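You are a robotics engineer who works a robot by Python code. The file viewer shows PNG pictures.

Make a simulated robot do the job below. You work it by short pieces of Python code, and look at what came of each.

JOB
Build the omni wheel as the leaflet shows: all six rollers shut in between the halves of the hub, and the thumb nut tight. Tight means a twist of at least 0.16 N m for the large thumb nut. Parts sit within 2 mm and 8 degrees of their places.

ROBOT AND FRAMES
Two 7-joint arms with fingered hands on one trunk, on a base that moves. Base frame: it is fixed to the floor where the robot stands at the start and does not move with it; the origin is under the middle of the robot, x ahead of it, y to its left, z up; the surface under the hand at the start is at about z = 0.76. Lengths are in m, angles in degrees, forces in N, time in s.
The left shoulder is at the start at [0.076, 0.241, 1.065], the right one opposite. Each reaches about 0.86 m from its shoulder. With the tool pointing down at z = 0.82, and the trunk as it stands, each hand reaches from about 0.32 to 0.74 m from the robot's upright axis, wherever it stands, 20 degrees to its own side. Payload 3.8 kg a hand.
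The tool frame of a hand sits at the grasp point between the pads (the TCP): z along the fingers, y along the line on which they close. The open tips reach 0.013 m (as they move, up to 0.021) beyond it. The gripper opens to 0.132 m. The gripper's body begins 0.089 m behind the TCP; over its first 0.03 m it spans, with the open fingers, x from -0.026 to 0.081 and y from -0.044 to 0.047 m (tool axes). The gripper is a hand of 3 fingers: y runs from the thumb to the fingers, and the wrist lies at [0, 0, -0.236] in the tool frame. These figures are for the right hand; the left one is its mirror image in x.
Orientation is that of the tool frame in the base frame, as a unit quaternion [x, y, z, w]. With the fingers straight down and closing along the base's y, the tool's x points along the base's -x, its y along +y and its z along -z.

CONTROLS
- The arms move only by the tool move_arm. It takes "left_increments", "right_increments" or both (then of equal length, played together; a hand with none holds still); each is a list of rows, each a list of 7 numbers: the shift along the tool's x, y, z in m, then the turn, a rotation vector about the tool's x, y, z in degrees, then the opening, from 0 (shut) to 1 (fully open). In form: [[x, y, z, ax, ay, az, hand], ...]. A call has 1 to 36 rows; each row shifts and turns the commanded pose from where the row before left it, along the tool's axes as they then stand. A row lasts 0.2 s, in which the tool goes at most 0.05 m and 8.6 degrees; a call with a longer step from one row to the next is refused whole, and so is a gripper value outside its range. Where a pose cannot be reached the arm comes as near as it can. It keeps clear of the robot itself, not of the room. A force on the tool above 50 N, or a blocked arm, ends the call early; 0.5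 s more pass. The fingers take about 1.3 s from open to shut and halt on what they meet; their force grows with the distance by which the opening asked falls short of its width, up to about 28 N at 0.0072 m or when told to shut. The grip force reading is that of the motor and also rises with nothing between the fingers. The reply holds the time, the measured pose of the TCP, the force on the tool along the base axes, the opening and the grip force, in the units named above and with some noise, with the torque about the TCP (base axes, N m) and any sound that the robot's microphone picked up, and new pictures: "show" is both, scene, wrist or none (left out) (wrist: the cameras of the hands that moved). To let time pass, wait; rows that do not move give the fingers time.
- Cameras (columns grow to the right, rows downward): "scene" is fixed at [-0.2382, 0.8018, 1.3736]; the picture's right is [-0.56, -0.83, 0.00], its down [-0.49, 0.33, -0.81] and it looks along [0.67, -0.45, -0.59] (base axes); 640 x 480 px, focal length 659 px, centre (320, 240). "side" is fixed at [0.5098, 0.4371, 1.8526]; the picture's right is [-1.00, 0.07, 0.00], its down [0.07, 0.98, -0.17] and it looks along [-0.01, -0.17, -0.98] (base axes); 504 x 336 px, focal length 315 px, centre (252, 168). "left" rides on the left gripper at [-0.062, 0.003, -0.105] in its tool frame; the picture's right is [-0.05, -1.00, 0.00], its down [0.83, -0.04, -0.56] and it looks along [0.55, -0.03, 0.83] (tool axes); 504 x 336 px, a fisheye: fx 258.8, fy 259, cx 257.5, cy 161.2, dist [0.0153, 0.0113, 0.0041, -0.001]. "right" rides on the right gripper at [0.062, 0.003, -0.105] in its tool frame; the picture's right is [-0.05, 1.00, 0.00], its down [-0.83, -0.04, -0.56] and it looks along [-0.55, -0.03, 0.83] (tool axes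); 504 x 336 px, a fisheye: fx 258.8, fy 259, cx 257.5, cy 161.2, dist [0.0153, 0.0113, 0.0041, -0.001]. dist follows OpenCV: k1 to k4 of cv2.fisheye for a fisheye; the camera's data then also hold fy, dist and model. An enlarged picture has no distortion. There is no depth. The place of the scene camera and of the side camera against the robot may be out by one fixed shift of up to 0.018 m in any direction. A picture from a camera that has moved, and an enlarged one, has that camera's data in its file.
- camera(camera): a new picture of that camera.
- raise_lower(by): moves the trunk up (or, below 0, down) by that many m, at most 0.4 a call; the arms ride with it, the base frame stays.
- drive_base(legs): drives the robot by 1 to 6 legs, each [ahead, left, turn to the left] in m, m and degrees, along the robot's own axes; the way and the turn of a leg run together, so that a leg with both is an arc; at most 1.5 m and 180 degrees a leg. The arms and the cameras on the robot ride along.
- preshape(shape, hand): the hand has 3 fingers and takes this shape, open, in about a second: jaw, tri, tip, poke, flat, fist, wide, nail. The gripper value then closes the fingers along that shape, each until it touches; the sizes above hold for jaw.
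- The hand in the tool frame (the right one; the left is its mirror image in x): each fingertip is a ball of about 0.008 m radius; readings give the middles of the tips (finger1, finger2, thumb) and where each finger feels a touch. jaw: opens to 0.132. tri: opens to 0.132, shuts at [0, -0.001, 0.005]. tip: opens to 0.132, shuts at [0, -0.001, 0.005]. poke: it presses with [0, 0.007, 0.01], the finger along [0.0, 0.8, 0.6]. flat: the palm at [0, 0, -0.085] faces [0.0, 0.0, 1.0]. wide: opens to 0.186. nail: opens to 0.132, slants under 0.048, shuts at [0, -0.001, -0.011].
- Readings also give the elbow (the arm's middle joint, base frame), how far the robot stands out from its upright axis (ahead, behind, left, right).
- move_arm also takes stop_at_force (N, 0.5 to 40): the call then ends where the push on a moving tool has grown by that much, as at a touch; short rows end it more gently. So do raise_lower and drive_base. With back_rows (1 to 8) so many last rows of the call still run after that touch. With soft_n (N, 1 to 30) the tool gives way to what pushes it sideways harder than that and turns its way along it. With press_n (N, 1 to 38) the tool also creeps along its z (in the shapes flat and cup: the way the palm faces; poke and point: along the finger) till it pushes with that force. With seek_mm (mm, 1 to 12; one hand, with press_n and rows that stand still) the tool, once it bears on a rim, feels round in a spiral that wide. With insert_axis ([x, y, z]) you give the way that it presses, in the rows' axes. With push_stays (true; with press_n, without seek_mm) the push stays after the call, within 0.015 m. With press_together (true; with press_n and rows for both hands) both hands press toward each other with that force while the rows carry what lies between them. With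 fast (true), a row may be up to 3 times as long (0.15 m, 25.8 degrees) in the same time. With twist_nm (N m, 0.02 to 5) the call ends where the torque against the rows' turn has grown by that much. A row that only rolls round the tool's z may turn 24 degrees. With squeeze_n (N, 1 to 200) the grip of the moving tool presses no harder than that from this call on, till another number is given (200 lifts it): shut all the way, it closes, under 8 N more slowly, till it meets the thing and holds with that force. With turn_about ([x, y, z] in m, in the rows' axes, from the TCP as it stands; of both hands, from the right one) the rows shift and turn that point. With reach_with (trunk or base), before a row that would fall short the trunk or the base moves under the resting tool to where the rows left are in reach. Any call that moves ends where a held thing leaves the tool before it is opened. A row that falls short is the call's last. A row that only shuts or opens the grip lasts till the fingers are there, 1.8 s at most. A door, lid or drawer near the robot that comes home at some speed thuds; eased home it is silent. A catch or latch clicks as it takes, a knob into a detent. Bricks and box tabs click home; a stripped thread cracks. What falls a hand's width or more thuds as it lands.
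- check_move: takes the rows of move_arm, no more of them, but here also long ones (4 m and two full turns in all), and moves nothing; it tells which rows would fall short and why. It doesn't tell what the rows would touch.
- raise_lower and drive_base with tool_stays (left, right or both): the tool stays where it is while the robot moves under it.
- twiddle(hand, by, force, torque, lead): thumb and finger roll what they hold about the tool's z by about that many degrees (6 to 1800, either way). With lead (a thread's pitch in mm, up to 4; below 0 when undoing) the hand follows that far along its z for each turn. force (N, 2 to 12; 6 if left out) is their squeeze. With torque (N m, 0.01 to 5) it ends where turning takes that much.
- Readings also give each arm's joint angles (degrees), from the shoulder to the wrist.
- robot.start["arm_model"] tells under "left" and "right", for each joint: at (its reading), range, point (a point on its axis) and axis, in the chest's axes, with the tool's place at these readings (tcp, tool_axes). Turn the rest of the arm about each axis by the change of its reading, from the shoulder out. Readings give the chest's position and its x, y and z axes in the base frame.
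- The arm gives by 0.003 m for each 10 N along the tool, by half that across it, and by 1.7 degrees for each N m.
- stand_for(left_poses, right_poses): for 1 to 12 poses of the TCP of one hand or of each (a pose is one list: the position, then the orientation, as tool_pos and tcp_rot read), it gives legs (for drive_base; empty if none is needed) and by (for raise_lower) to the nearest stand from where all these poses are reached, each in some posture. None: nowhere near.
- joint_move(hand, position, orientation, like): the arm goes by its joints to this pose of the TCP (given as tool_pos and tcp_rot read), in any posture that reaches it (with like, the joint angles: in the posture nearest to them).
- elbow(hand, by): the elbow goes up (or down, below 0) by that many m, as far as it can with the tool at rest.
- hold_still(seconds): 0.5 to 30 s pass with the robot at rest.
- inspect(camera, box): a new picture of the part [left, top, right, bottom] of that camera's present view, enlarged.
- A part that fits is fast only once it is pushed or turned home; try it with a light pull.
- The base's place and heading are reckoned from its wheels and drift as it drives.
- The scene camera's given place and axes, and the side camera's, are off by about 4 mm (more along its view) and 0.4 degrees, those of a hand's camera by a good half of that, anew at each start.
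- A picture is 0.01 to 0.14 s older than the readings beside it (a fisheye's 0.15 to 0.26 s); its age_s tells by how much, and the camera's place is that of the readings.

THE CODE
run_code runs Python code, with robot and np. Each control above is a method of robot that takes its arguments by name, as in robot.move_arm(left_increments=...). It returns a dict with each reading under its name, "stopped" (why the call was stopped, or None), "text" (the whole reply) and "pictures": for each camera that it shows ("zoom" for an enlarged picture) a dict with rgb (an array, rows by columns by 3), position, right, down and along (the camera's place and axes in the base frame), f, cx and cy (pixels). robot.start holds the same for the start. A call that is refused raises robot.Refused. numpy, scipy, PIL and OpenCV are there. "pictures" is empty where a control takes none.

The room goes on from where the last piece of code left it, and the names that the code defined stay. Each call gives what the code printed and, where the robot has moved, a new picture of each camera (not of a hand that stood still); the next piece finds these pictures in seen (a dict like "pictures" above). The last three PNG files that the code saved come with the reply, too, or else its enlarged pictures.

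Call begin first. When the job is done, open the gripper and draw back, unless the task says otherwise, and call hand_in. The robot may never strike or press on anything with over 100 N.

Request:
begin()

```text
The code runs in /workdir/runs/start0.
time_s: 0.0
left_tool_pos: [0.3682, 0.4912, 1.0105]
left_tcp_rot: [0.0, 1.0, 0.0, 0.0]
left_ft_force: [-0.1, -0.3, 0.1]
left_moment: [0.01, -0.02, 0.01]
left_width: 0.1318
left_grip_force: 0.0
left_shape: jaw
left_fingertips: [[-0.0118, 0.0739, 0.0047], [0.0123, 0.0742, 0.0054], [-0.0002, -0.0743, 0.0036]]
left_joint angles: [50.2, 138.8, -32.6, 104.5, -47.4, 78.6, -88.9]
left_elbow: [0.0701, 0.4754, 1.2855]
right_tool_pos: [0.3717, 0.0198, 1.033]
right_tcp_rot: [0.002, 1.0, 0.001, 0.0]
right_ft_force: [-0.1, 0.4, 0.1]
right_moment: [0.0, 0.0, 0.04]
right_width: 0.1319
right_grip_force: 0.0
right_shape: jaw
right_fingertips: [[0.0121, 0.0744, 0.0047], [-0.0117, 0.0737, 0.0056], [0.0, -0.0753, 0.004]]
right_joint angles: [128.5, 39.1, -58.4, 105.8, 111.1, -105.0, 10.5]
right_elbow: [0.3951, -0.2633, 1.1855]
trunk travel left (down, up): [-0.375, 0.107]
robot x, y, heading: [-0.001, 0.0035, -0.2]
stands out: [0.461, 0.28, 0.575, 0.327]
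chest position: [0.0414, 0.0001, 1.0746]
chest axes: [[0.8929, 0.0, -0.4503], [0.0, 1.0, 0.0], [0.4503, 0.0, 0.8929]]
at 0 s; pictures: scene, right, left, side
```

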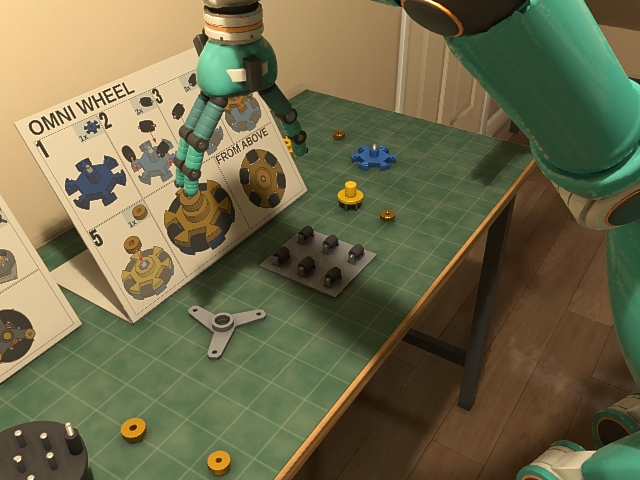

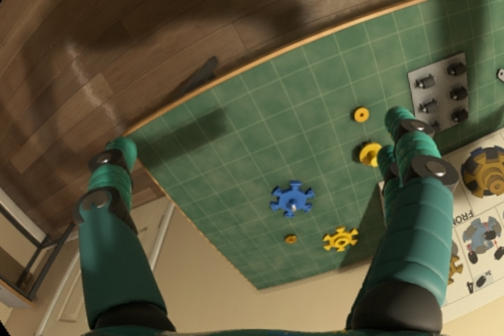

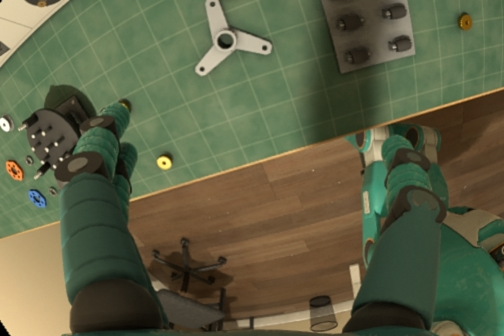

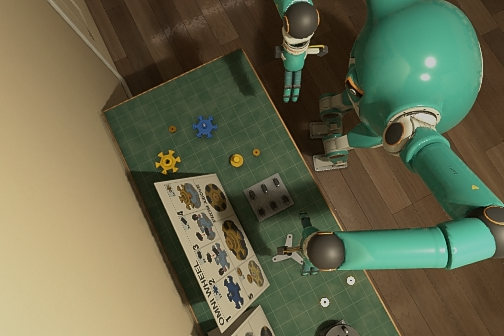

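```python
import pickle
from PIL import Image
print(robot.start.keys())
print(robot.start['arm_model'])
for k,v in robot.start['pictures'].items():
    print(k, {a:b for a,b in v.items() if a!='rgb'})
r=robot.inspect(camera='scene', box=[10,40,320,330]); Image.fromarray(r['pictures']['zoom']['rgb']).save('a.png'); print(r['text'])
r=robot.inspect(camera='side', box=[150,170,280,336]); Image.fromarray(r['pictures']['zoom']['rgb']).save('b.png')
r=robot.inspect(camera='scene', box=[250,110,420,310]); Image.fromarray(r['pictures']['zoom']['rgb']).save('c.png')
```

```text
dict_keys(['stopped', 'text', 'time_s', 'left_tool_pos', 'left_tcp_rot', 'left_ft_force', 'left_moment', 'left_width', 'left_grip_force', 'left_shape', 'left_fingertips', 'left_joint angles', 'left_elbow', 'right_tool_pos', 'right_tcp_rot', 'right_ft_force', 'right_moment', 'right_width', 'right_grip_force', 'right_shape', 'right_fingertips', 'right_joint angles', 'right_elbow', 'trunk travel left (down, up)', 'robot x, y, heading', 'stands out', 'chest position', 'chest axes', 'pictures', 'arm_model'])
{'left': {'at': [50.24, 138.76, -32.63, 104.55, -47.42, 78.55, -88.85], 'range': [[-66.0, 170.0], [-23.0, 147.0], [-147.0, 147.0], [2.0, 144.0], [-164.0, 164.0], [-115.0, 115.0], [-172.0, 172.0]], 'point': [[0.02, 0.1739, 0.0], [0.0357, 0.2407, 0.007], [-0.0032, 0.3099, 0.0623], [-0.0677, 0.4761, 0.2038], [0.0192, 0.496, 0.2484], [0.2144, 0.492, 0.3019], [0.2392, 0.492, 0.2528]], 'axis': [[0.0, -0.9553, -0.2955], [0.6396, -0.2272, 0.7344], [0.4025, -0.715, -0.5717], [0.2067, 0.6794, -0.7041], [-0.9643, 0.0197, -0.2641], [0.0179, 0.9998, 0.009], [-0.4503, 0.0, 0.8929]], 'slides': [False, False, False, False, False, False, False], 'tcp': [0.3208, 0.492, 0.0909], 'tool_axes': [[-0.8929, 0.0, -0.4503], [0.0, 1.0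, 0.0], [0.4503, 0.0, -0.8929]]}, 'right': {'at': [128.5, 39.11, -58.42, 105.77, 111.09, -105.01, 10.47], 'range': [[-66.0, 170.0], [-23.0, 147.0], [-147.0, 147.0], [2.0, 144.0], [-164.0, 164.0], [-115.0, 115.0], [-172.0, 172.0]], 'point': [[0.02, -0.1739, 0.0], [0.036, -0.2331, 0.0316], [0.1062, -0.2511, 0.0956], [0.2678, -0.2655, 0.2553], [0.262, -0.1728, 0.2916], [0.207, 0.0195, 0.3228], [0.2318, 0.0195, 0.2737]], 'axis': [[0.0, -0.9553, 0.2955], [0.6225, -0.2313, -0.7477], [0.7261, -0.186, 0.662], [-0.6833, -0.303, 0.6643], [-0.2715, 0.95, 0.1541], [0.8783, 0.1791, 0.4433], [0.4505, 0.0009, -0.8928]], 'slides': [False, False, False, False, False, False, False], 'tcp': [0.3135, 0.0197, 0.1118], 'tool_axes': [[-0.8928, 0.0027, -0.4505], [0.002, 1.0, 0.0021], [0.4505, 0.0009, -0.8928]]}}
scene {'position': array([-0.2382,  0.8018,  1.3736]), 'right': array([-0.5598, -0.8286,  0.    ]), 'down': array([-0.4853,  0.3279, -0.8105]), 'along': array([ 0.6716, -0.4537, -0.5857]), 'f': 659.4, 'cx': 320.0, 'cy': 240.0, 'age_s': 0.095}
right {'position': array([0.3092, 0.0226, 1.1379]), 'right': array([ 5.400e-02,  9.985e-01, -2.000e-04]), 'down': array([ 0.8301, -0.0449,  0.5559]), 'along': array([ 0.555 , -0.0302, -0.8313]), 'f': 258.8, 'cx': 257.5, 'cy': 161.2, 'fy': 259.0, 'dist': array([ 0.0153,  0.0113,  0.0041, -0.001 ]), 'model': 'fisheye', 'age_s': 0.202}
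left {'position': array([0.4316, 0.4955, 1.1163]), 'right': array([ 5.220e-02, -9.987e-01,  3.000e-04]), 'down': array([-0.8308, -0.0432,  0.5547]), 'along': array([-0.554 , -0.0292, -0.832 ]), 'f': 258.8, 'cx': 257.5, 'cy': 161.2, 'fy': 259.0, 'dist': array([ 0.0153,  0.0113,  0.0041, -0.001 ]), 'model': 'fisheye', 'age_s': 0.222}
side {'position': array([0.5098, 0.4371, 1.8526]), 'right': array([-0.9975,  0.0712,  0.    ]), 'down': array([ 0.0702,  0.9824, -0.1729]), 'along': array([-0.0123, -0.1724, -0.9849]), 'f': 315.3, 'cx': 252.0, 'cy': 168.0, 'age_s': 0.087}
1.66 times; it has an f, cx and cy of its own
at 0 s; pictures: a.png, b.png, c.png
```

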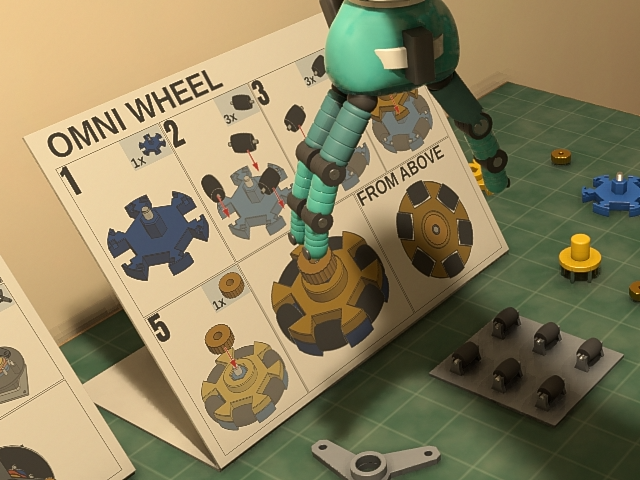

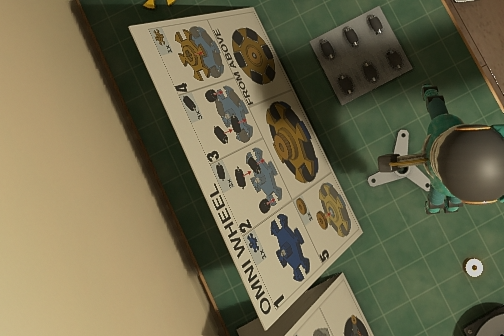

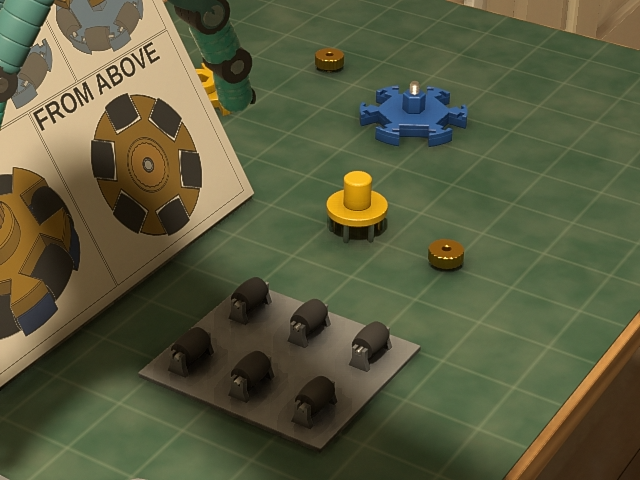

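```python
lib = r'''
import numpy as np, cv2, pickle, time
from PIL import Image
from scipy.spatial.transform import Rotation as Rot
np.set_printoptions(precision=4, suppress=True, linewidth=150)
def ray(p,u,v):
    if p.get('model')=='fisheye':
        K=np.array([[p['f'],0,p['cx']],[0,p['fy'],p['cy']],[0,0,1.]])
        xy=cv2.fisheye.undistortPoints(np.array([[[u,v]]],float),K,np.array(p['dist'],float))[0,0]
    else:
        xy=np.array([(u-p['cx'])/p['f'],(v-p['cy'])/p.get('fy',p['f'])])
    d=xy[0]*np.array(p['right'])+xy[1]*np.array(p['down'])+np.array(p['along'])
    return np.array(p['position']),d/np.linalg.norm(d)
def onz(p,u,v,z):
    o,d=ray(p,u,v); return o+d*(z-o[2])/d[2]
def proj(p,X):
    X=np.atleast_2d(X)-np.array(p['position'])
    x=X@np.array(p['right']);y=X@np.array(p['down']);z=X@np.array(p['along'])
    if p.get('model')=='fisheye':
        r=np.hypot(x,y); th=np.arctan2(r,z); k=p['dist']
        td=th*(1+k[0]*th**2+k[1]*th**4+k[2]*th**6+k[3]*th**8)
        s=td/np.maximum(r,1e-12)
        return np.stack([p['f']*x*s+p['cx'],p['fy']*y*s+p['cy']],1)
    return np.stack([p['f']*x/z+p['cx'],p.get('fy',p['f'])*y/z+p['cy']],1)
def tri(obs):
    A=np.zeros((3,3));b=np.zeros(3)
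    rs=[ray(*o) for o in obs]
    for o,d in rs:
        M=np.eye(3)-np.outer(d,d);A+=M;b+=M@o
    X=np.linalg.solve(A,b)
    return X,[float(np.linalg.norm(np.cross(X-o,d))) for o,d in rs]
def save(p,name,scale=1):
    im=Image.fromarray(p['rgb'] if isinstance(p,dict) else p)
    if scale!=1: im=im.resize((int(im.width*scale),int(im.height*scale)),Image.BICUBIC)
    im.save(name)
'''
open('lib0.py','w').write(lib); exec(lib)
S=robot.start['pictures']
pts={'blue':((373,158),(205,127)),'nutA':((338,134),(172,129)),'nutB':((387,215),(256,152)),'knob':((350,197),(236,160)),'spider':((223,321),(290,250))}
for k,(a,b) in pts.items():
    print(k,tri([(S['scene'],*a),(S['side'],*b)]), onz(S['scene'],*a,0.77), onz(S['side'],*b,0.77))
print('yellow hub',onz(S['side'],167,162,0.77))
for uv in [(259,264),(308,228),(378,254),(334,297)]: print('tray',onz(S['scene'],*uv,0.762))
for uv in [(275,478),(535,160),(308,90)]: print('table',onz(S['scene'],*uv,0.76))
for uv in [(242,49),(104,111)]: print('table',onz(S['side'],*uv,0.76))
for uv in [(133,322),(307,192)]: print('leaflet',onz(S['scene'],*uv,0.76))
print(tri([(S['scene'],14,121),(S['side'],219,333)]))
```

```text
blue (array([0.6548, 0.0763, 0.7438]), [0.0031090139772490645, 0.003109013977249009]) [0.6169 0.1034 0.77  ] [0.653  0.0875 0.77  ]
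nutA (array([0.7749, 0.0759, 0.7459]), [0.0032193578357304713, 0.0032193578357305975]) [0.7351 0.1006 0.77  ] [0.7706 0.0866 0.77  ]
nutB (array([0.4761, 0.1844, 0.7482]), [0.0026685787482914436, 0.0026685787482914488]) [0.4504 0.2033 0.77  ] [0.4782 0.1916 0.77  ]
knob (array([0.5492, 0.2097, 0.7553]), [0.0029163186018029376, 0.0029163186018029926]) [0.5296 0.2209 0.77  ] [0.5501 0.2152 0.77  ]
spider (array([0.3887, 0.5366, 0.7541]), [0.0018563481277316446, 0.0018563481277316727]) [0.3734 0.545  0.77  ] [0.3897 0.5335 0.77  ]
yellow hub [0.7913 0.2052 0.77  ]
tray [0.4634 0.4388 0.762 ]
tray [0.5016 0.3256 0.762 ]
tray [0.3827 0.2747 0.762 ]
tray [0.338  0.3887 0.762 ]
table [0.1353 0.607  0.76  ]
table [ 0.4517 -0.1596  0.76  ]
table [0.973  0.0171 0.76  ]
table [ 0.5013 -0.2109  0.76  ]
table [ 1.0176 -0.0022  0.76  ]
leaflet [0.45   0.6428 0.76  ]
leaflet [0.5982 0.2645 0.76  ]
(array([0.6102, 0.6971, 1.0087]), [0.002288736549555902, 0.002288736549556083])
at 0 s; pictures: none, as the robot has not moved
```

```python
lib1 = r'''
ST={'r':robot.start}
def upd(r):
    if 'right_tool_pos' in r or 'left_tool_pos' in r:
        d=dict(ST['r']); d.update({k:v for k,v in r.items() if k!='pictures'}); ST['r']=d
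    return r
def pose(h):
    r=ST['r']; return np.array(r[h+'_tool_pos'],float),Rot.from_quat(r[h+'_tcp_rot'])
GRIP={'left':1.0,'right':1.0}
def Rdown(yaw,tilt=0,roll=0):
    # yaw 0: tool y along base y, tool x along base -x.  tilt: about tool y ; roll: about tool x
    return Rot.from_euler('z',yaw,degrees=True)*Rot.from_quat([0,1,0,0])*Rot.from_euler('y',tilt,degrees=True)*Rot.from_euler('x',roll,degrees=True)
def mkrows(p0,R0,p1,R1,g,step=0.04,ang=7.5,n=None):
    p1=np.array(p1,float)
    rv=(R0.inv()*R1).as_rotvec()
    if n is None: n=max(1,int(np.ceil(np.linalg.norm(p1-p0)/step-1e-9)),int(np.ceil(np.degrees(np.linalg.norm(rv))/ang-1e-9)))
    rows=[];R=R0
    for i in range(n):
        d=R.inv().apply((p1-p0)/n)
        rows.append([*map(float,d),*map(float,np.degrees(rv/n)),float(g)])
        R=R*Rot.from_rotvec(rv/n)
    return rows
def brief(h,r=None):
    r=r or ST['r']; p,R=pose(h); M=R.as_matrix()
    yaw=np.degrees(np.arctan2(-M[0,1],M[1,1]))
    print(h,'pos',p,'yaw %.1f'%yaw,'z',M[:,2],'F',r.get(h+'_ft_force'),'M',r.get(h+'_moment'),'w',r.get(h+'_width'),'gf',r.get(h+'_grip_force'),'stop',r.get('stopped'))
def goto(h,p=None,R=None,g=None,step=0.04,ang=7.5,extra=0,quiet=False,**kw):
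    p0,R0=pose(h)
    if p is None:p=p0
    if R is None:R=R0
    if g is None:g=GRIP[h]
    GRIP[h]=g
    rows=mkrows(p0,R0,p,R,g,step,ang)+[[0,0,0,0,0,0,float(g)]]*extra
    while rows:
        r=upd(robot.move_arm(**{h+'_increments':rows[:36]},**kw)); rows=rows[36:]
        if r['stopped']: print('STOPPED',r['stopped']); break
    if not quiet: brief(h,r)
    return r
def chk(h,p,R):
    p0,R0=pose(h)
    return robot.check_move(**{h+'_increments':mkrows(p0,R0,p,R,GRIP[h],0.05,8.5)[:36]})['text']
def cam(c): return robot.camera(camera=c)['pictures'][c]
def zoom(c,box,name=None):
    p=robot.inspect(camera=c,box=[int(b) for b in box])['pictures']['zoom']
    if name: save(p,name)
    return p
'''
open('lib1.py','w').write(lib1); exec(lib1)
print(chk('left',[0.36,0.49,1.18],Rdown(0)))
r=goto('left',[0.36,0.49,1.18],Rdown(0)); print(r['text'])
zoom('scene',[10,40,320,330],'a.png')
zoom('scene',[100,60,280,200],'b.png')
zoom('scene',[90,170,270,310],'c.png');
```

```text
every row is in reach
left fingertips at the last pose, as now bent (base frame): [[0.372, 0.565, 1.176], [0.348, 0.565, 1.176], [0.36, 0.416, 1.177]]
left pos [0.3616 0.4908 1.183 ] yaw -0.0 z [ 0.  0. -1.] F [0.6, -0.2, 0.0] M [-0.02, 0.05, 0.02] w 0.1318 gf 0.1 stop None
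time_s: 1.6
left_tool_pos: [0.3616, 0.4908, 1.183]
left_tcp_rot: [0.0, 1.0, 0.0, 0.0]
left_ft_force: [0.6, -0.2, 0.0]
left_moment: [-0.02, 0.05, 0.02]
left_width: 0.1318
left_grip_force: 0.1
left_shape: jaw
left_fingertips: [[-0.0118, 0.0739, 0.0047], [0.0123, 0.0742, 0.0054], [-0.0002, -0.0743, 0.0036]]
left_joint angles: [43.3, 139.5, -6.6, 77.8, -45.1, 109.2, -91.7]
left_elbow: [0.0883, 0.4627, 1.3014]
right_tool_pos: [0.3716, 0.0201, 1.0329]
right_tcp_rot: [0.001, 1.0, 0.0, 0.0]
right_ft_force: [-0.5, -0.2, 0.6]
right_moment: [-0.03, -0.01, 0.0]
right_width: 0.1319
right_grip_force: 0.0
right_shape: jaw
right_fingertips: [[0.0121, 0.0744, 0.0047], [-0.0117, 0.0737, 0.0056], [0.0, -0.0753, 0.004]]
right_joint angles: [128.5, 39.1, -58.4, 105.8, 111.1, -105.0, 10.5]
right_elbow: [0.3951, -0.2633, 1.1855]
left joints allow a turn about the tool's z of: [80.0, -270.0]
trunk travel left (down, up): [-0.375, 0.107]
robot x, y, heading: [-0.001, 0.0035, -0.2]
stands out: [0.461, 0.28, 0.573, 0.327]
chest position: [0.0413, 0.0003, 1.0746]
chest axes: [[0.8929, -0.0001, -0.4502], [0.0, 1.0, -0.0002], [0.4502, 0.0002, 0.8929]]
at 2 s; pictures: scene, left, side, a.png, b.png, c.png
```

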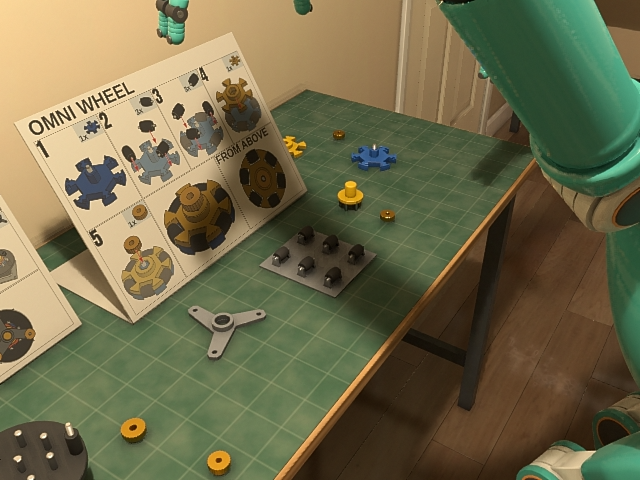

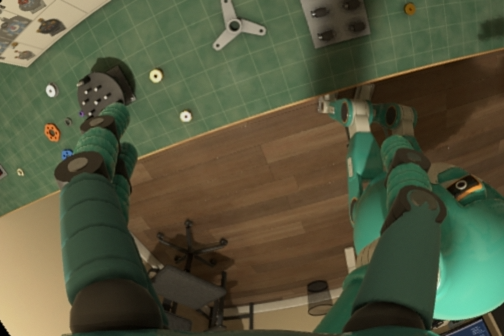

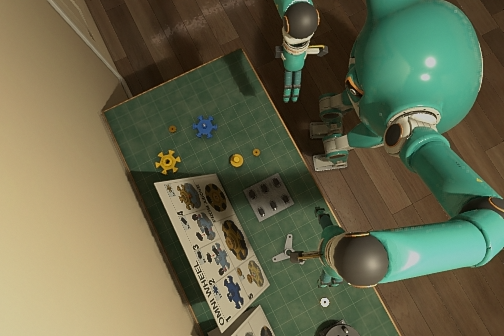

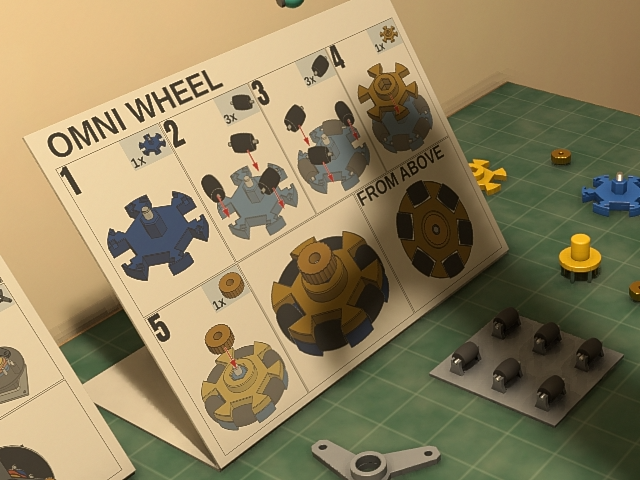

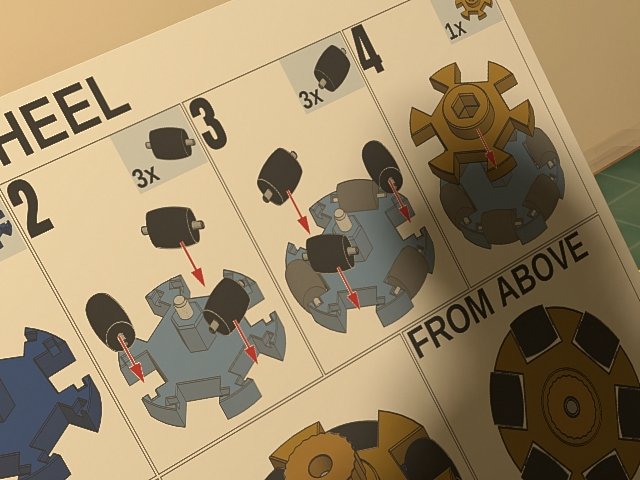

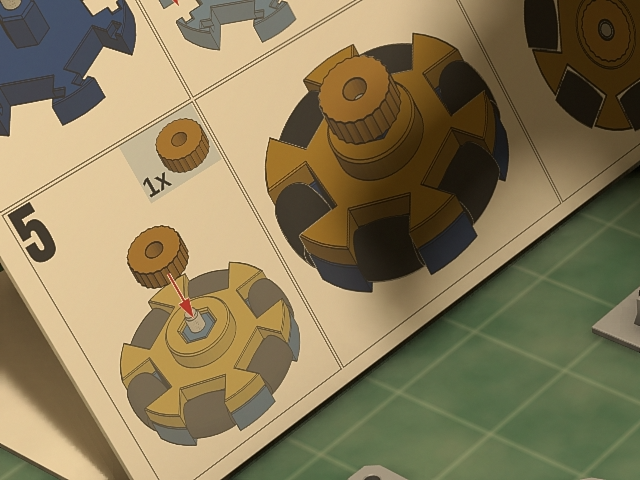

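```python
a=zoom('scene',[310,115,410,190],'a.png')
b=zoom('side',[150,110,270,190],'b.png')
c=zoom('scene',[255,215,385,305],'c.png')
```

```text
at 2 s; pictures: a.png, b.png, c.png
```

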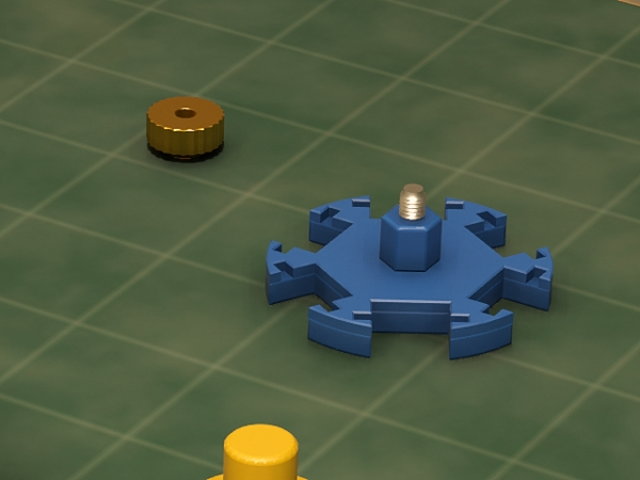

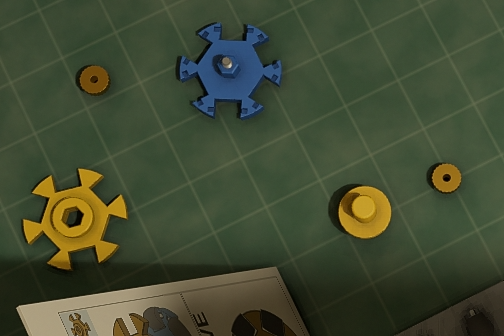

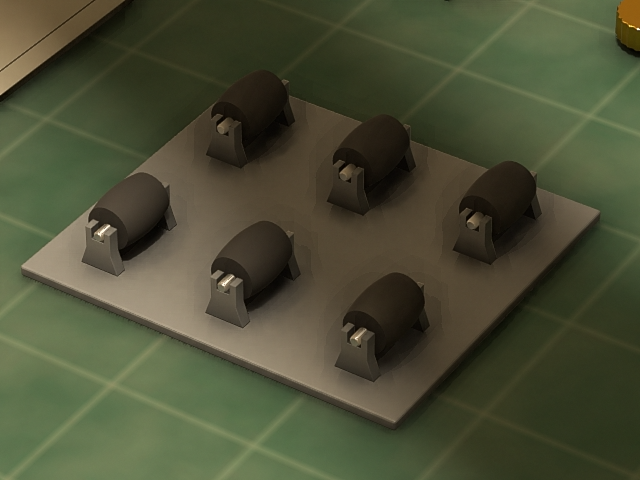

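```python
a=zoom('left',[0,0,200,180],'a.png')
b=zoom('scene',[0,330,250,480],'b.png')
c=zoom('scene',[320,170,420,245],'c.png')
```

```text
at 2 s; pictures: a.png, b.png, c.png
```

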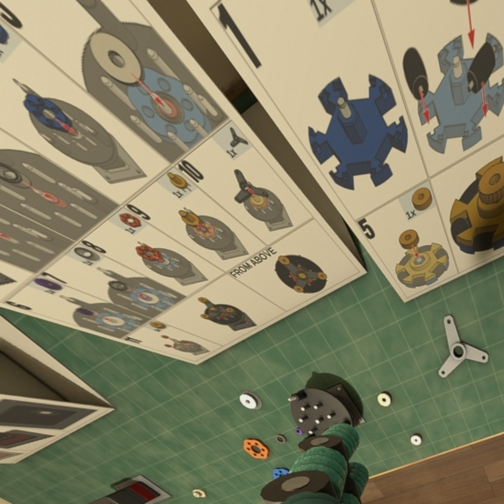

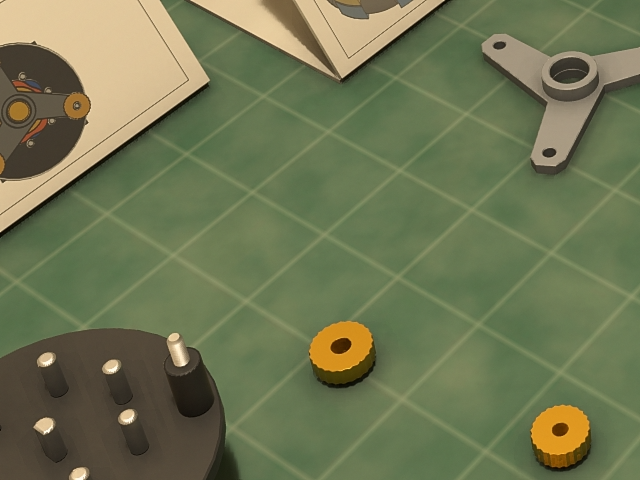

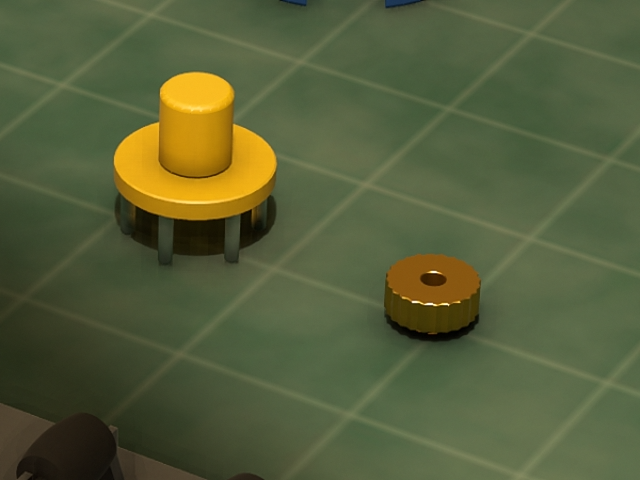

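```python
a=zoom('left',[0,20,110,130],'a.png')
b=zoom('left',[0,60,200,200],'b.png')
c=zoom('side',[200,260,400,336],'c.png')
```

```text
at 2 s; pictures: a.png, b.png, c.png
```

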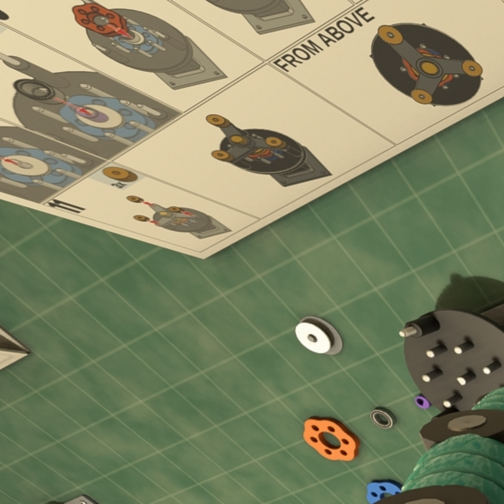

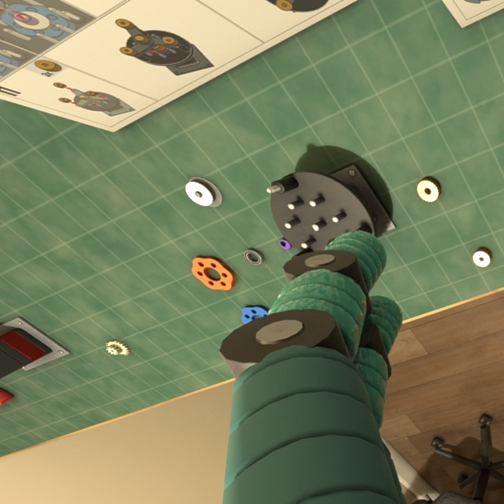

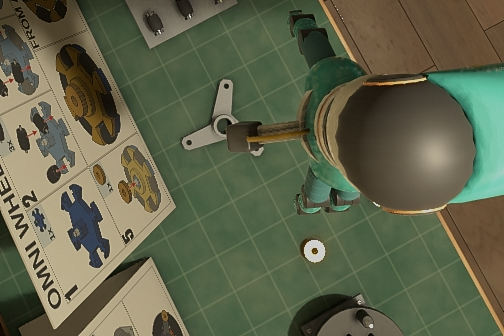

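```python
lib2=r'''
def ortho(p,c,z,half,res=0.0001,yaw=0):
    n=int(round(2*half/res))
    jj,ii=np.meshgrid(np.arange(n),np.arange(n))
    a=-(ii-(n-1)/2)*res; l=-(jj-(n-1)/2)*res
    cy,sy=np.cos(np.radians(yaw)),np.sin(np.radians(yaw))
    X=np.stack([c[0]+a*cy-l*sy,c[1]+a*sy+l*cy,np.full(a.shape,z)],-1).reshape(-1,3)
    uv=proj(p,X).reshape(n,n,2).astype(np.float32)
    return cv2.remap(p['rgb'],uv[...,0]-0.5+OFF,uv[...,1]-0.5+OFF,cv2.INTER_CUBIC)
OFF=0.0
def zoomat(c,X,halfpx,name=None,p=None):
    p=p or cam(c); u,v=proj(p,X)[0]; H,W=p['rgb'].shape[:2]
    hv=halfpx*H/W if p.get('model')!='fisheye' else halfpx
    box=[max(0,u-halfpx),max(0,v-hv),min(W,u+halfpx),min(H,v+hv)]
    return zoom(c,np.round(box),name)
'''
open('lib2.py','w').write(lib2); exec(lib2)
sc=cam('scene')
ims=[];ims2=[]
for k,uv in {'A':(339,132),'B':(387.5,213.5),'C':(133.6,427),'D':(219,459)}.items():
    X=onz(sc,*uv,0.757); print(k,X)
    z=zoomat('scene',X,50,p=sc) if k!='D' else zoom('scene',[170,405,270,480])
    ims.append(ortho(z,X,0.757,0.02))
    try:
        z=zoomat('side',X+[0.004,0,0],40); ims2.append(ortho(z,X,0.757,0.02))
    except Exception as e: print(e); ims2.append(ims[-1]*0)
save(np.vstack([np.hstack(ims),np.hstack(ims2)]),'a.png')
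```

```text
A [0.7623 0.0786 0.757 ]
B [0.4683 0.1868 0.757 ]
C [0.2852 0.7062 0.757 ]
D [0.1918 0.6446 0.757 ]
at 2 s; pictures: a.png
```

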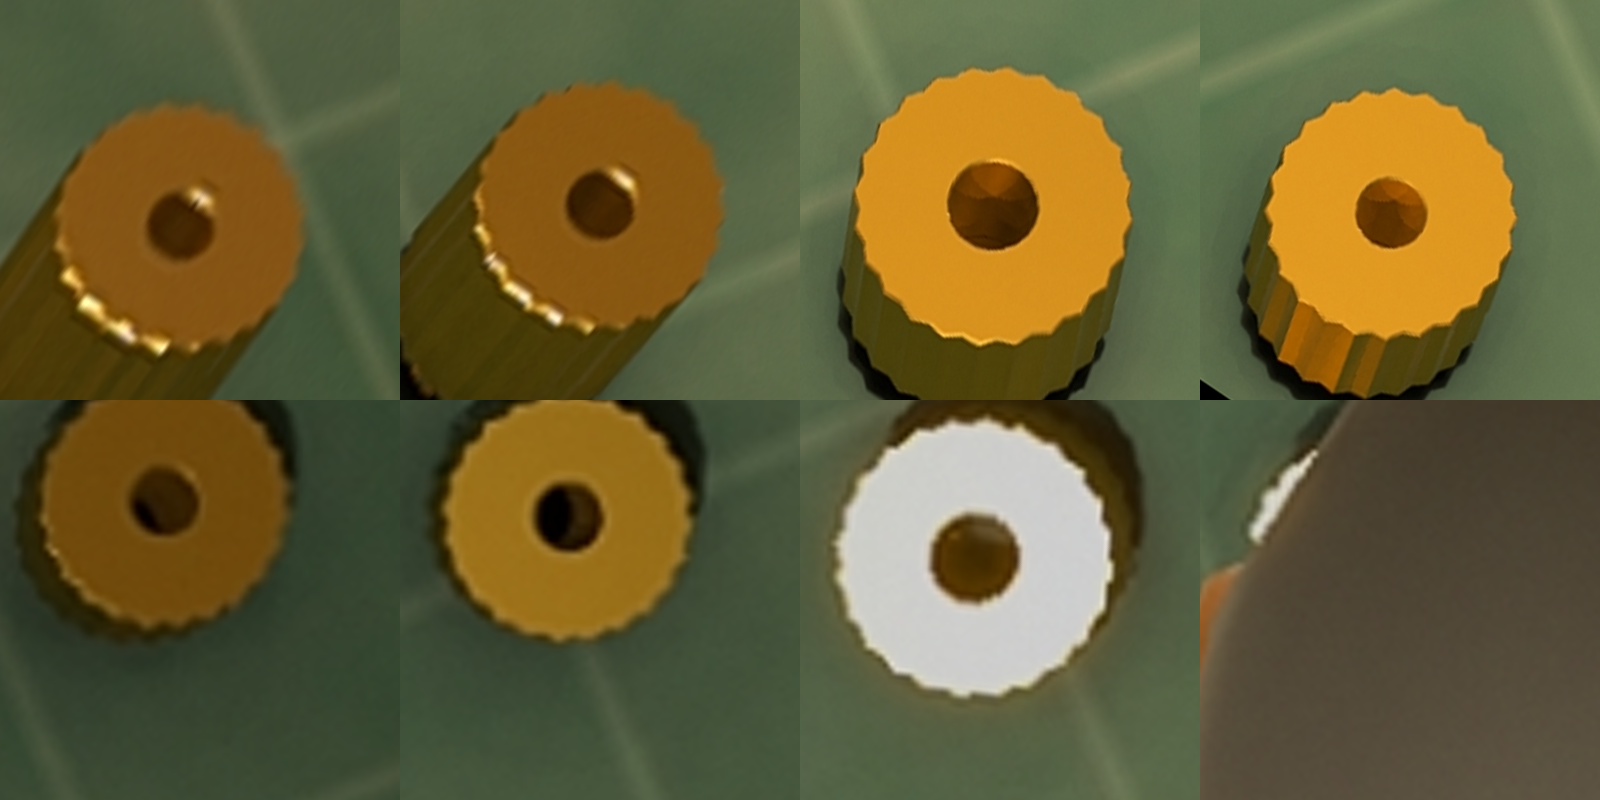

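```python
def P(p,yaw): return [*p,*Rdown(yaw).as_quat()]
for nm,kw in {'rightall':dict(right_poses=[P([0.655,0.08,0.77],y) for y in (-40,20,80)]+[P([0.42,0.357,0.77],20),P([0.79,0.2,0.77],20)]),
              'r2':dict(right_poses=[P([0.655,0.08,0.77],y) for y in (-40,20,80)]+[P([0.42,0.357,0.77],20)]),
              'both':dict(right_poses=[P([0.655,0.08,0.77],y) for y in (-40,20,80)]+[P([0.79,0.2,0.77],20)],left_poses=[P([0.285,0.706,0.77],20),P([0.655,0.08,0.77],20)])}.items():
    try: print(nm,robot.stand_for(**kw)['text'])
    except Exception as e: print(nm,e)
zoom('left',[280,40,504,264],'a.png')
zoom('side',[280,60,430,200],'b.png');
```

```text
rightall legs: [[0.225, 0.15, 0.0], [0.0, 0.0, 15.0]]
by: 0.0
r2 legs: [[0.15, 0.15, 0.0]]
by: 0.0
both legs: [[0.3, 0.15, 0.0], [0.0, 0.0, 15.0]]
by: 0.0
at 2 s; pictures: scene, side, a.png, b.png
```

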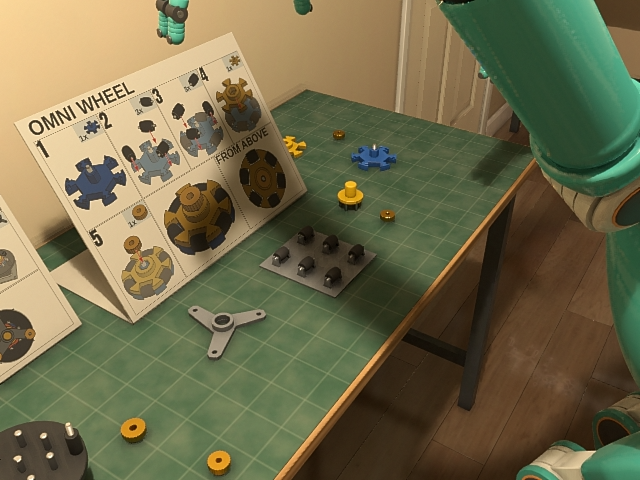

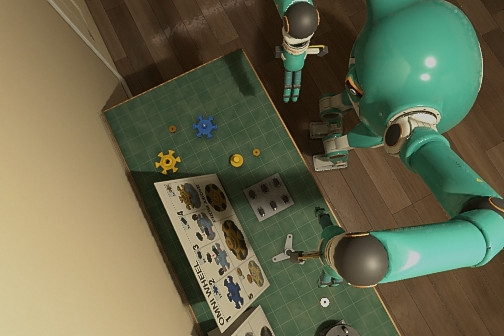

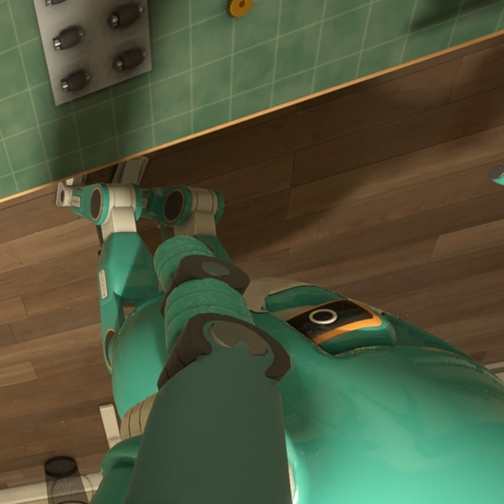

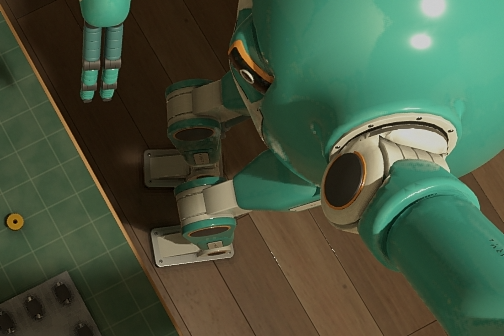

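```python
print('leg',onz(S['scene'],467,408,0.0))
r=upd(robot.drive_base(legs=[[0,0,22.4],[0.12,0.03,0]])); print(r['text'])
```

```text
leg [ 0.4955 -0.1603  0.    ]
time_s: 4.6
left_tool_pos: [0.2431, 0.6636, 1.1833]
left_tcp_rot: [-0.194, 0.981, 0.0, 0.0]
left_ft_force: [0.3, -0.8, -0.2]
left_moment: [0.02, -0.04, 0.02]
left_width: 0.1318
left_grip_force: 0.0
left_shape: jaw
left_fingertips: [[-0.0118, 0.0739, 0.0047], [0.0123, 0.0742, 0.0054], [-0.0002, -0.0743, 0.0036]]
left_joint angles: [43.3, 139.5, -6.7, 77.8, -45.2, 109.2, -91.7]
left_elbow: [0.0002, 0.5349, 1.3014]
right_tool_pos: [0.4333, 0.2324, 1.0329]
right_tcp_rot: [-0.193, 0.981, 0.001, 0.0]
right_ft_force: [0.5, 0.4, 0.1]
right_moment: [0.0, -0.01, 0.0]
right_width: 0.1319
right_grip_force: 0.2
right_shape: jaw
right_fingertips: [[0.0121, 0.0744, 0.0047], [-0.0117, 0.0737, 0.0056], [0.0, -0.0753, 0.004]]
right_joint angles: [128.5, 39.1, -58.4, 105.8, 111.1, -105.0, 10.5]
right_elbow: [0.5636, -0.0223, 1.1818]
trunk travel left (down, up): [-0.375, 0.106]
robot x, y, heading: [0.0944, 0.0742, 22.4]
stands out: [0.461, 0.28, 0.573, 0.328]
chest position: [0.1339, 0.088, 1.0742]
chest axes: [[0.8254, 0.3412, -0.4498], [-0.3819, 0.9242, 0.0002], [0.4157, 0.1716, 0.8932]]
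at 5 s; pictures: scene, right, left, side
```

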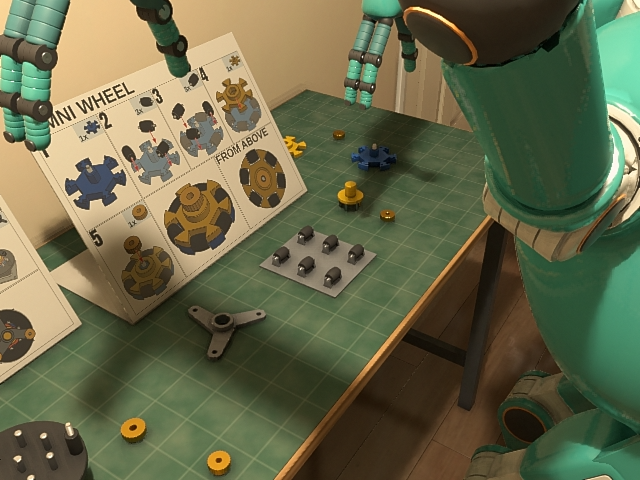

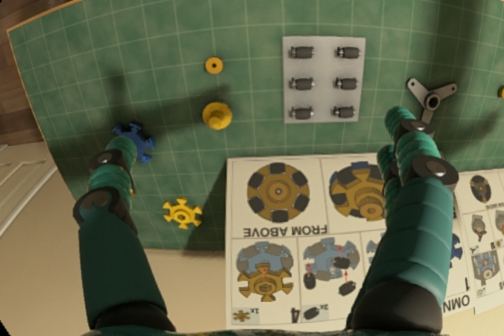

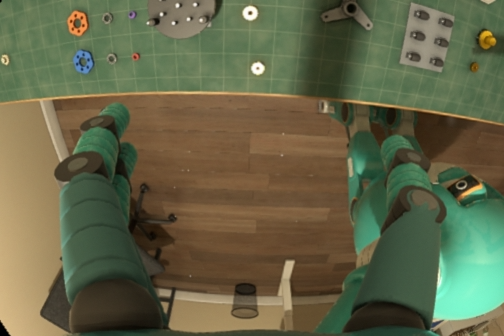

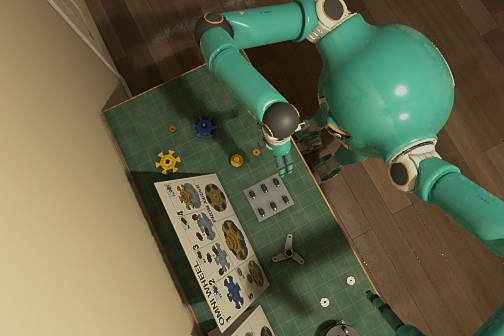

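```python
r=upd(robot.preshape(shape='nail',hand='right')); print(r['text'])
for g in (0.5,0.36,0.28,0.22,0.16,0.12,0.0,0.15):
    r=upd(robot.move_arm(right_increments=[[0,0,0,0,0,0,g]]*3)); GRIP['right']=g
    print(g,r['right_width'],r['right_fingertips'],r['right_grip_force'])
zoomat('scene',pose('right')[0]+[0,0,0.02],50,'a.png')
zoom('right',[180,90,340,250],'b.png');
```

```text
time_s: 5.5
left_tool_pos: [0.2438, 0.6639, 1.1827]
left_tcp_rot: [-0.196, 0.981, 0.0, 0.0]
left_ft_force: [-0.5, -0.9, 0.6]
left_moment: [0.01, 0.0, 0.01]
left_width: 0.1318
left_grip_force: 0.1
left_shape: jaw
left_fingertips: [[-0.0118, 0.0739, 0.0047], [0.0123, 0.0742, 0.0054], [-0.0002, -0.0743, 0.0036]]
left_joint angles: [43.3, 139.6, -6.7, 77.8, -45.2, 109.2, -91.7]
left_elbow: [0.0041, 0.5331, 1.3012]
right_tool_pos: [0.4335, 0.2332, 1.0333]
right_tcp_rot: [-0.193, 0.981, 0.001, 0.0]
right_ft_force: [0.8, -1.5, 0.1]
right_moment: [0.04, 0.0, 0.0]
right_width: 0.1319
right_grip_force: 0.0
right_shape: nail
right_fingertips: [[0.0121, 0.0744, 0.0047], [-0.0117, 0.0737, 0.0056], [0.0, -0.0753, 0.004]]
right_joint angles: [128.5, 39.1, -58.4, 105.8, 111.1, -105.0, 10.5]
right_elbow: [0.5636, -0.0223, 1.1818]
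trunk travel left (down, up): [-0.375, 0.106]
robot x, y, heading: [0.0946, 0.0744, 22.4]
stands out: [0.461, 0.28, 0.573, 0.327]
chest position: [0.1364, 0.0891, 1.0748]
chest axes: [[0.8252, 0.341, -0.4502], [-0.3819, 0.9242, 0.0], [0.4161, 0.1719, 0.8929]]
0.5 0.0659 [[0.0122, 0.0412, 0.0003], [-0.0116, 0.0408, 0.0016], [-0.0006, -0.0419, -0.0003]] 0.0
0.36 0.0486 [[0.0118, 0.0315, -0.0109], [-0.012, 0.0316, -0.0106], [0.0, -0.0326, -0.0115]] 0.1
0.28 0.0351 [[0.0118, 0.0264, -0.0106], [-0.0111, 0.0253, -0.0104], [-0.0002, -0.0271, -0.0121]] 0.1
0.22 0.0285 [[0.0119, 0.0221, -0.0109], [-0.0122, 0.0218, -0.0104], [0.0003, -0.0234, -0.0125]] 0.1
0.16 0.0215 [[0.012, 0.0189, -0.0108], [-0.0122, 0.0183, -0.0108], [-0.0001, -0.0209, -0.0121]] 0.1
0.12 0.0162 [[0.012, 0.0169, -0.0098], [-0.0118, 0.0167, -0.0109], [-0.0005, -0.0174, -0.011]] 0.2
0.0 0.0 [[0.0119, 0.0001, -0.0134], [-0.0119, 0.0001, -0.0131], [-0.0001, -0.003, -0.0145]] 27.6
0.15 0.0194 [[0.0122, 0.0178, -0.0103], [-0.0118, 0.0181, -0.0103], [0.0005, -0.0187, -0.0112]] 0.1
at 17 s; pictures: scene, right, side, a.png, b.png
```

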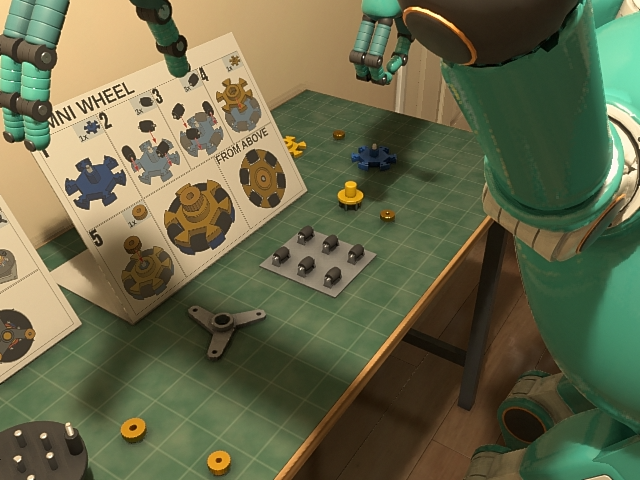

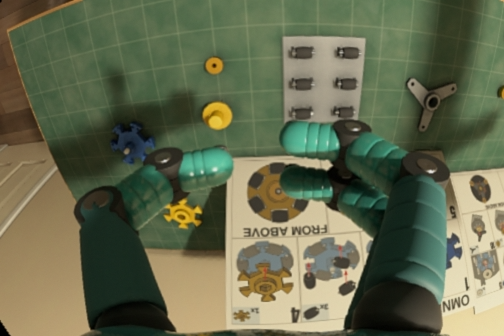

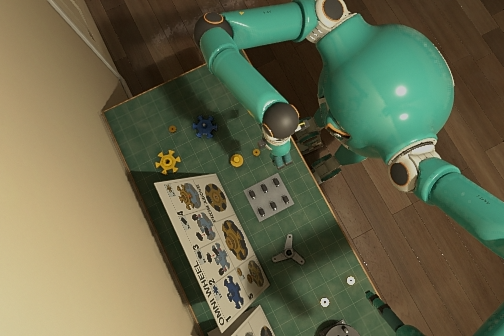

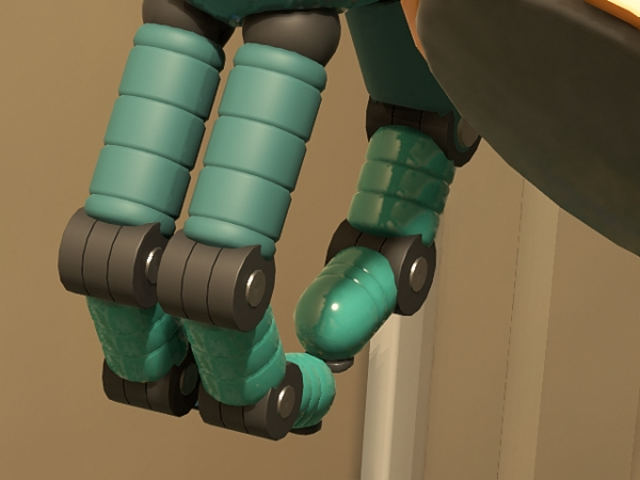

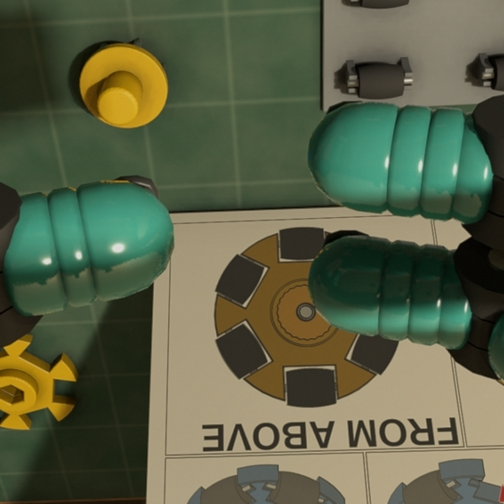

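```python
for sh,fn in (('tri','c.png'),('jaw',None),('tip','a.png')):
    r=upd(robot.preshape(shape=sh,hand='right')); print(sh)
    for g in (0.36,0.22,0.08,0.15):
        r=upd(robot.move_arm(right_increments=[[0,0,0,0,0,0,g]]*3)); GRIP['right']=g
        print(g,r['right_width'],r['right_fingertips'],r['right_grip_force'])
    if fn: zoomat('scene',pose('right')[0]+[0,0,0.02],50,fn)
zoom('right',[180,70,340,230],'b.png');
```

```text
tri
0.36 0.0469 [[0.0119, 0.0307, 0.0052], [-0.0126, 0.0311, 0.0045], [0.0006, -0.0321, 0.0051]] 0.0
0.22 0.0304 [[0.0124, 0.0222, 0.0051], [-0.0123, 0.022, 0.0051], [0.0002, -0.0223, 0.0033]] 0.1
0.08 0.0094 [[0.0119, 0.0142, 0.0064], [-0.0119, 0.0144, 0.0062], [0.0007, -0.014, 0.0044]] 0.1
0.15 0.0194 [[0.0121, 0.0181, 0.0056], [-0.0123, 0.0179, 0.0051], [-0.0001, -0.0195, 0.0039]] 0.0
jaw
0.36 0.0472 [[0.0123, 0.0328, 0.005], [-0.0117, 0.0318, 0.0045], [0.0006, -0.033, 0.0046]] 0.2
0.22 0.0275 [[0.0126, 0.0213, 0.0044], [-0.0122, 0.0215, 0.0053], [0.0, -0.0227, 0.0034]] 0.1
0.08 0.01 [[0.012, 0.0126, 0.0046], [-0.0117, 0.0124, 0.0056], [0.0002, -0.0141, 0.004]] 0.1
0.15 0.0194 [[0.0119, 0.0183, 0.0052], [-0.0116, 0.0181, 0.0046], [0.0007, -0.0192, 0.0038]] 0.0
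tip
0.36 0.0471 [[0.0123, 0.0312, 0.0056], [-0.0123, 0.0309, 0.0051], [0.0006, -0.0328, 0.0043]] 0.1
0.22 0.0289 [[0.0117, 0.0217, 0.0052], [-0.0123, 0.022, 0.0048], [-0.0002, -0.0232, 0.0041]] 0.0
0.08 0.0108 [[0.012, 0.0123, 0.0047], [-0.0124, 0.0131, 0.0052], [0.0002, -0.0151, 0.0041]] 0.0
0.15 0.0194 [[0.0123, 0.0183, 0.0046], [-0.0117, 0.0176, 0.0044], [0.0001, -0.0192, 0.004]] 0.1
at 40 s; pictures: scene, side, c.png, a.png, b.png
```

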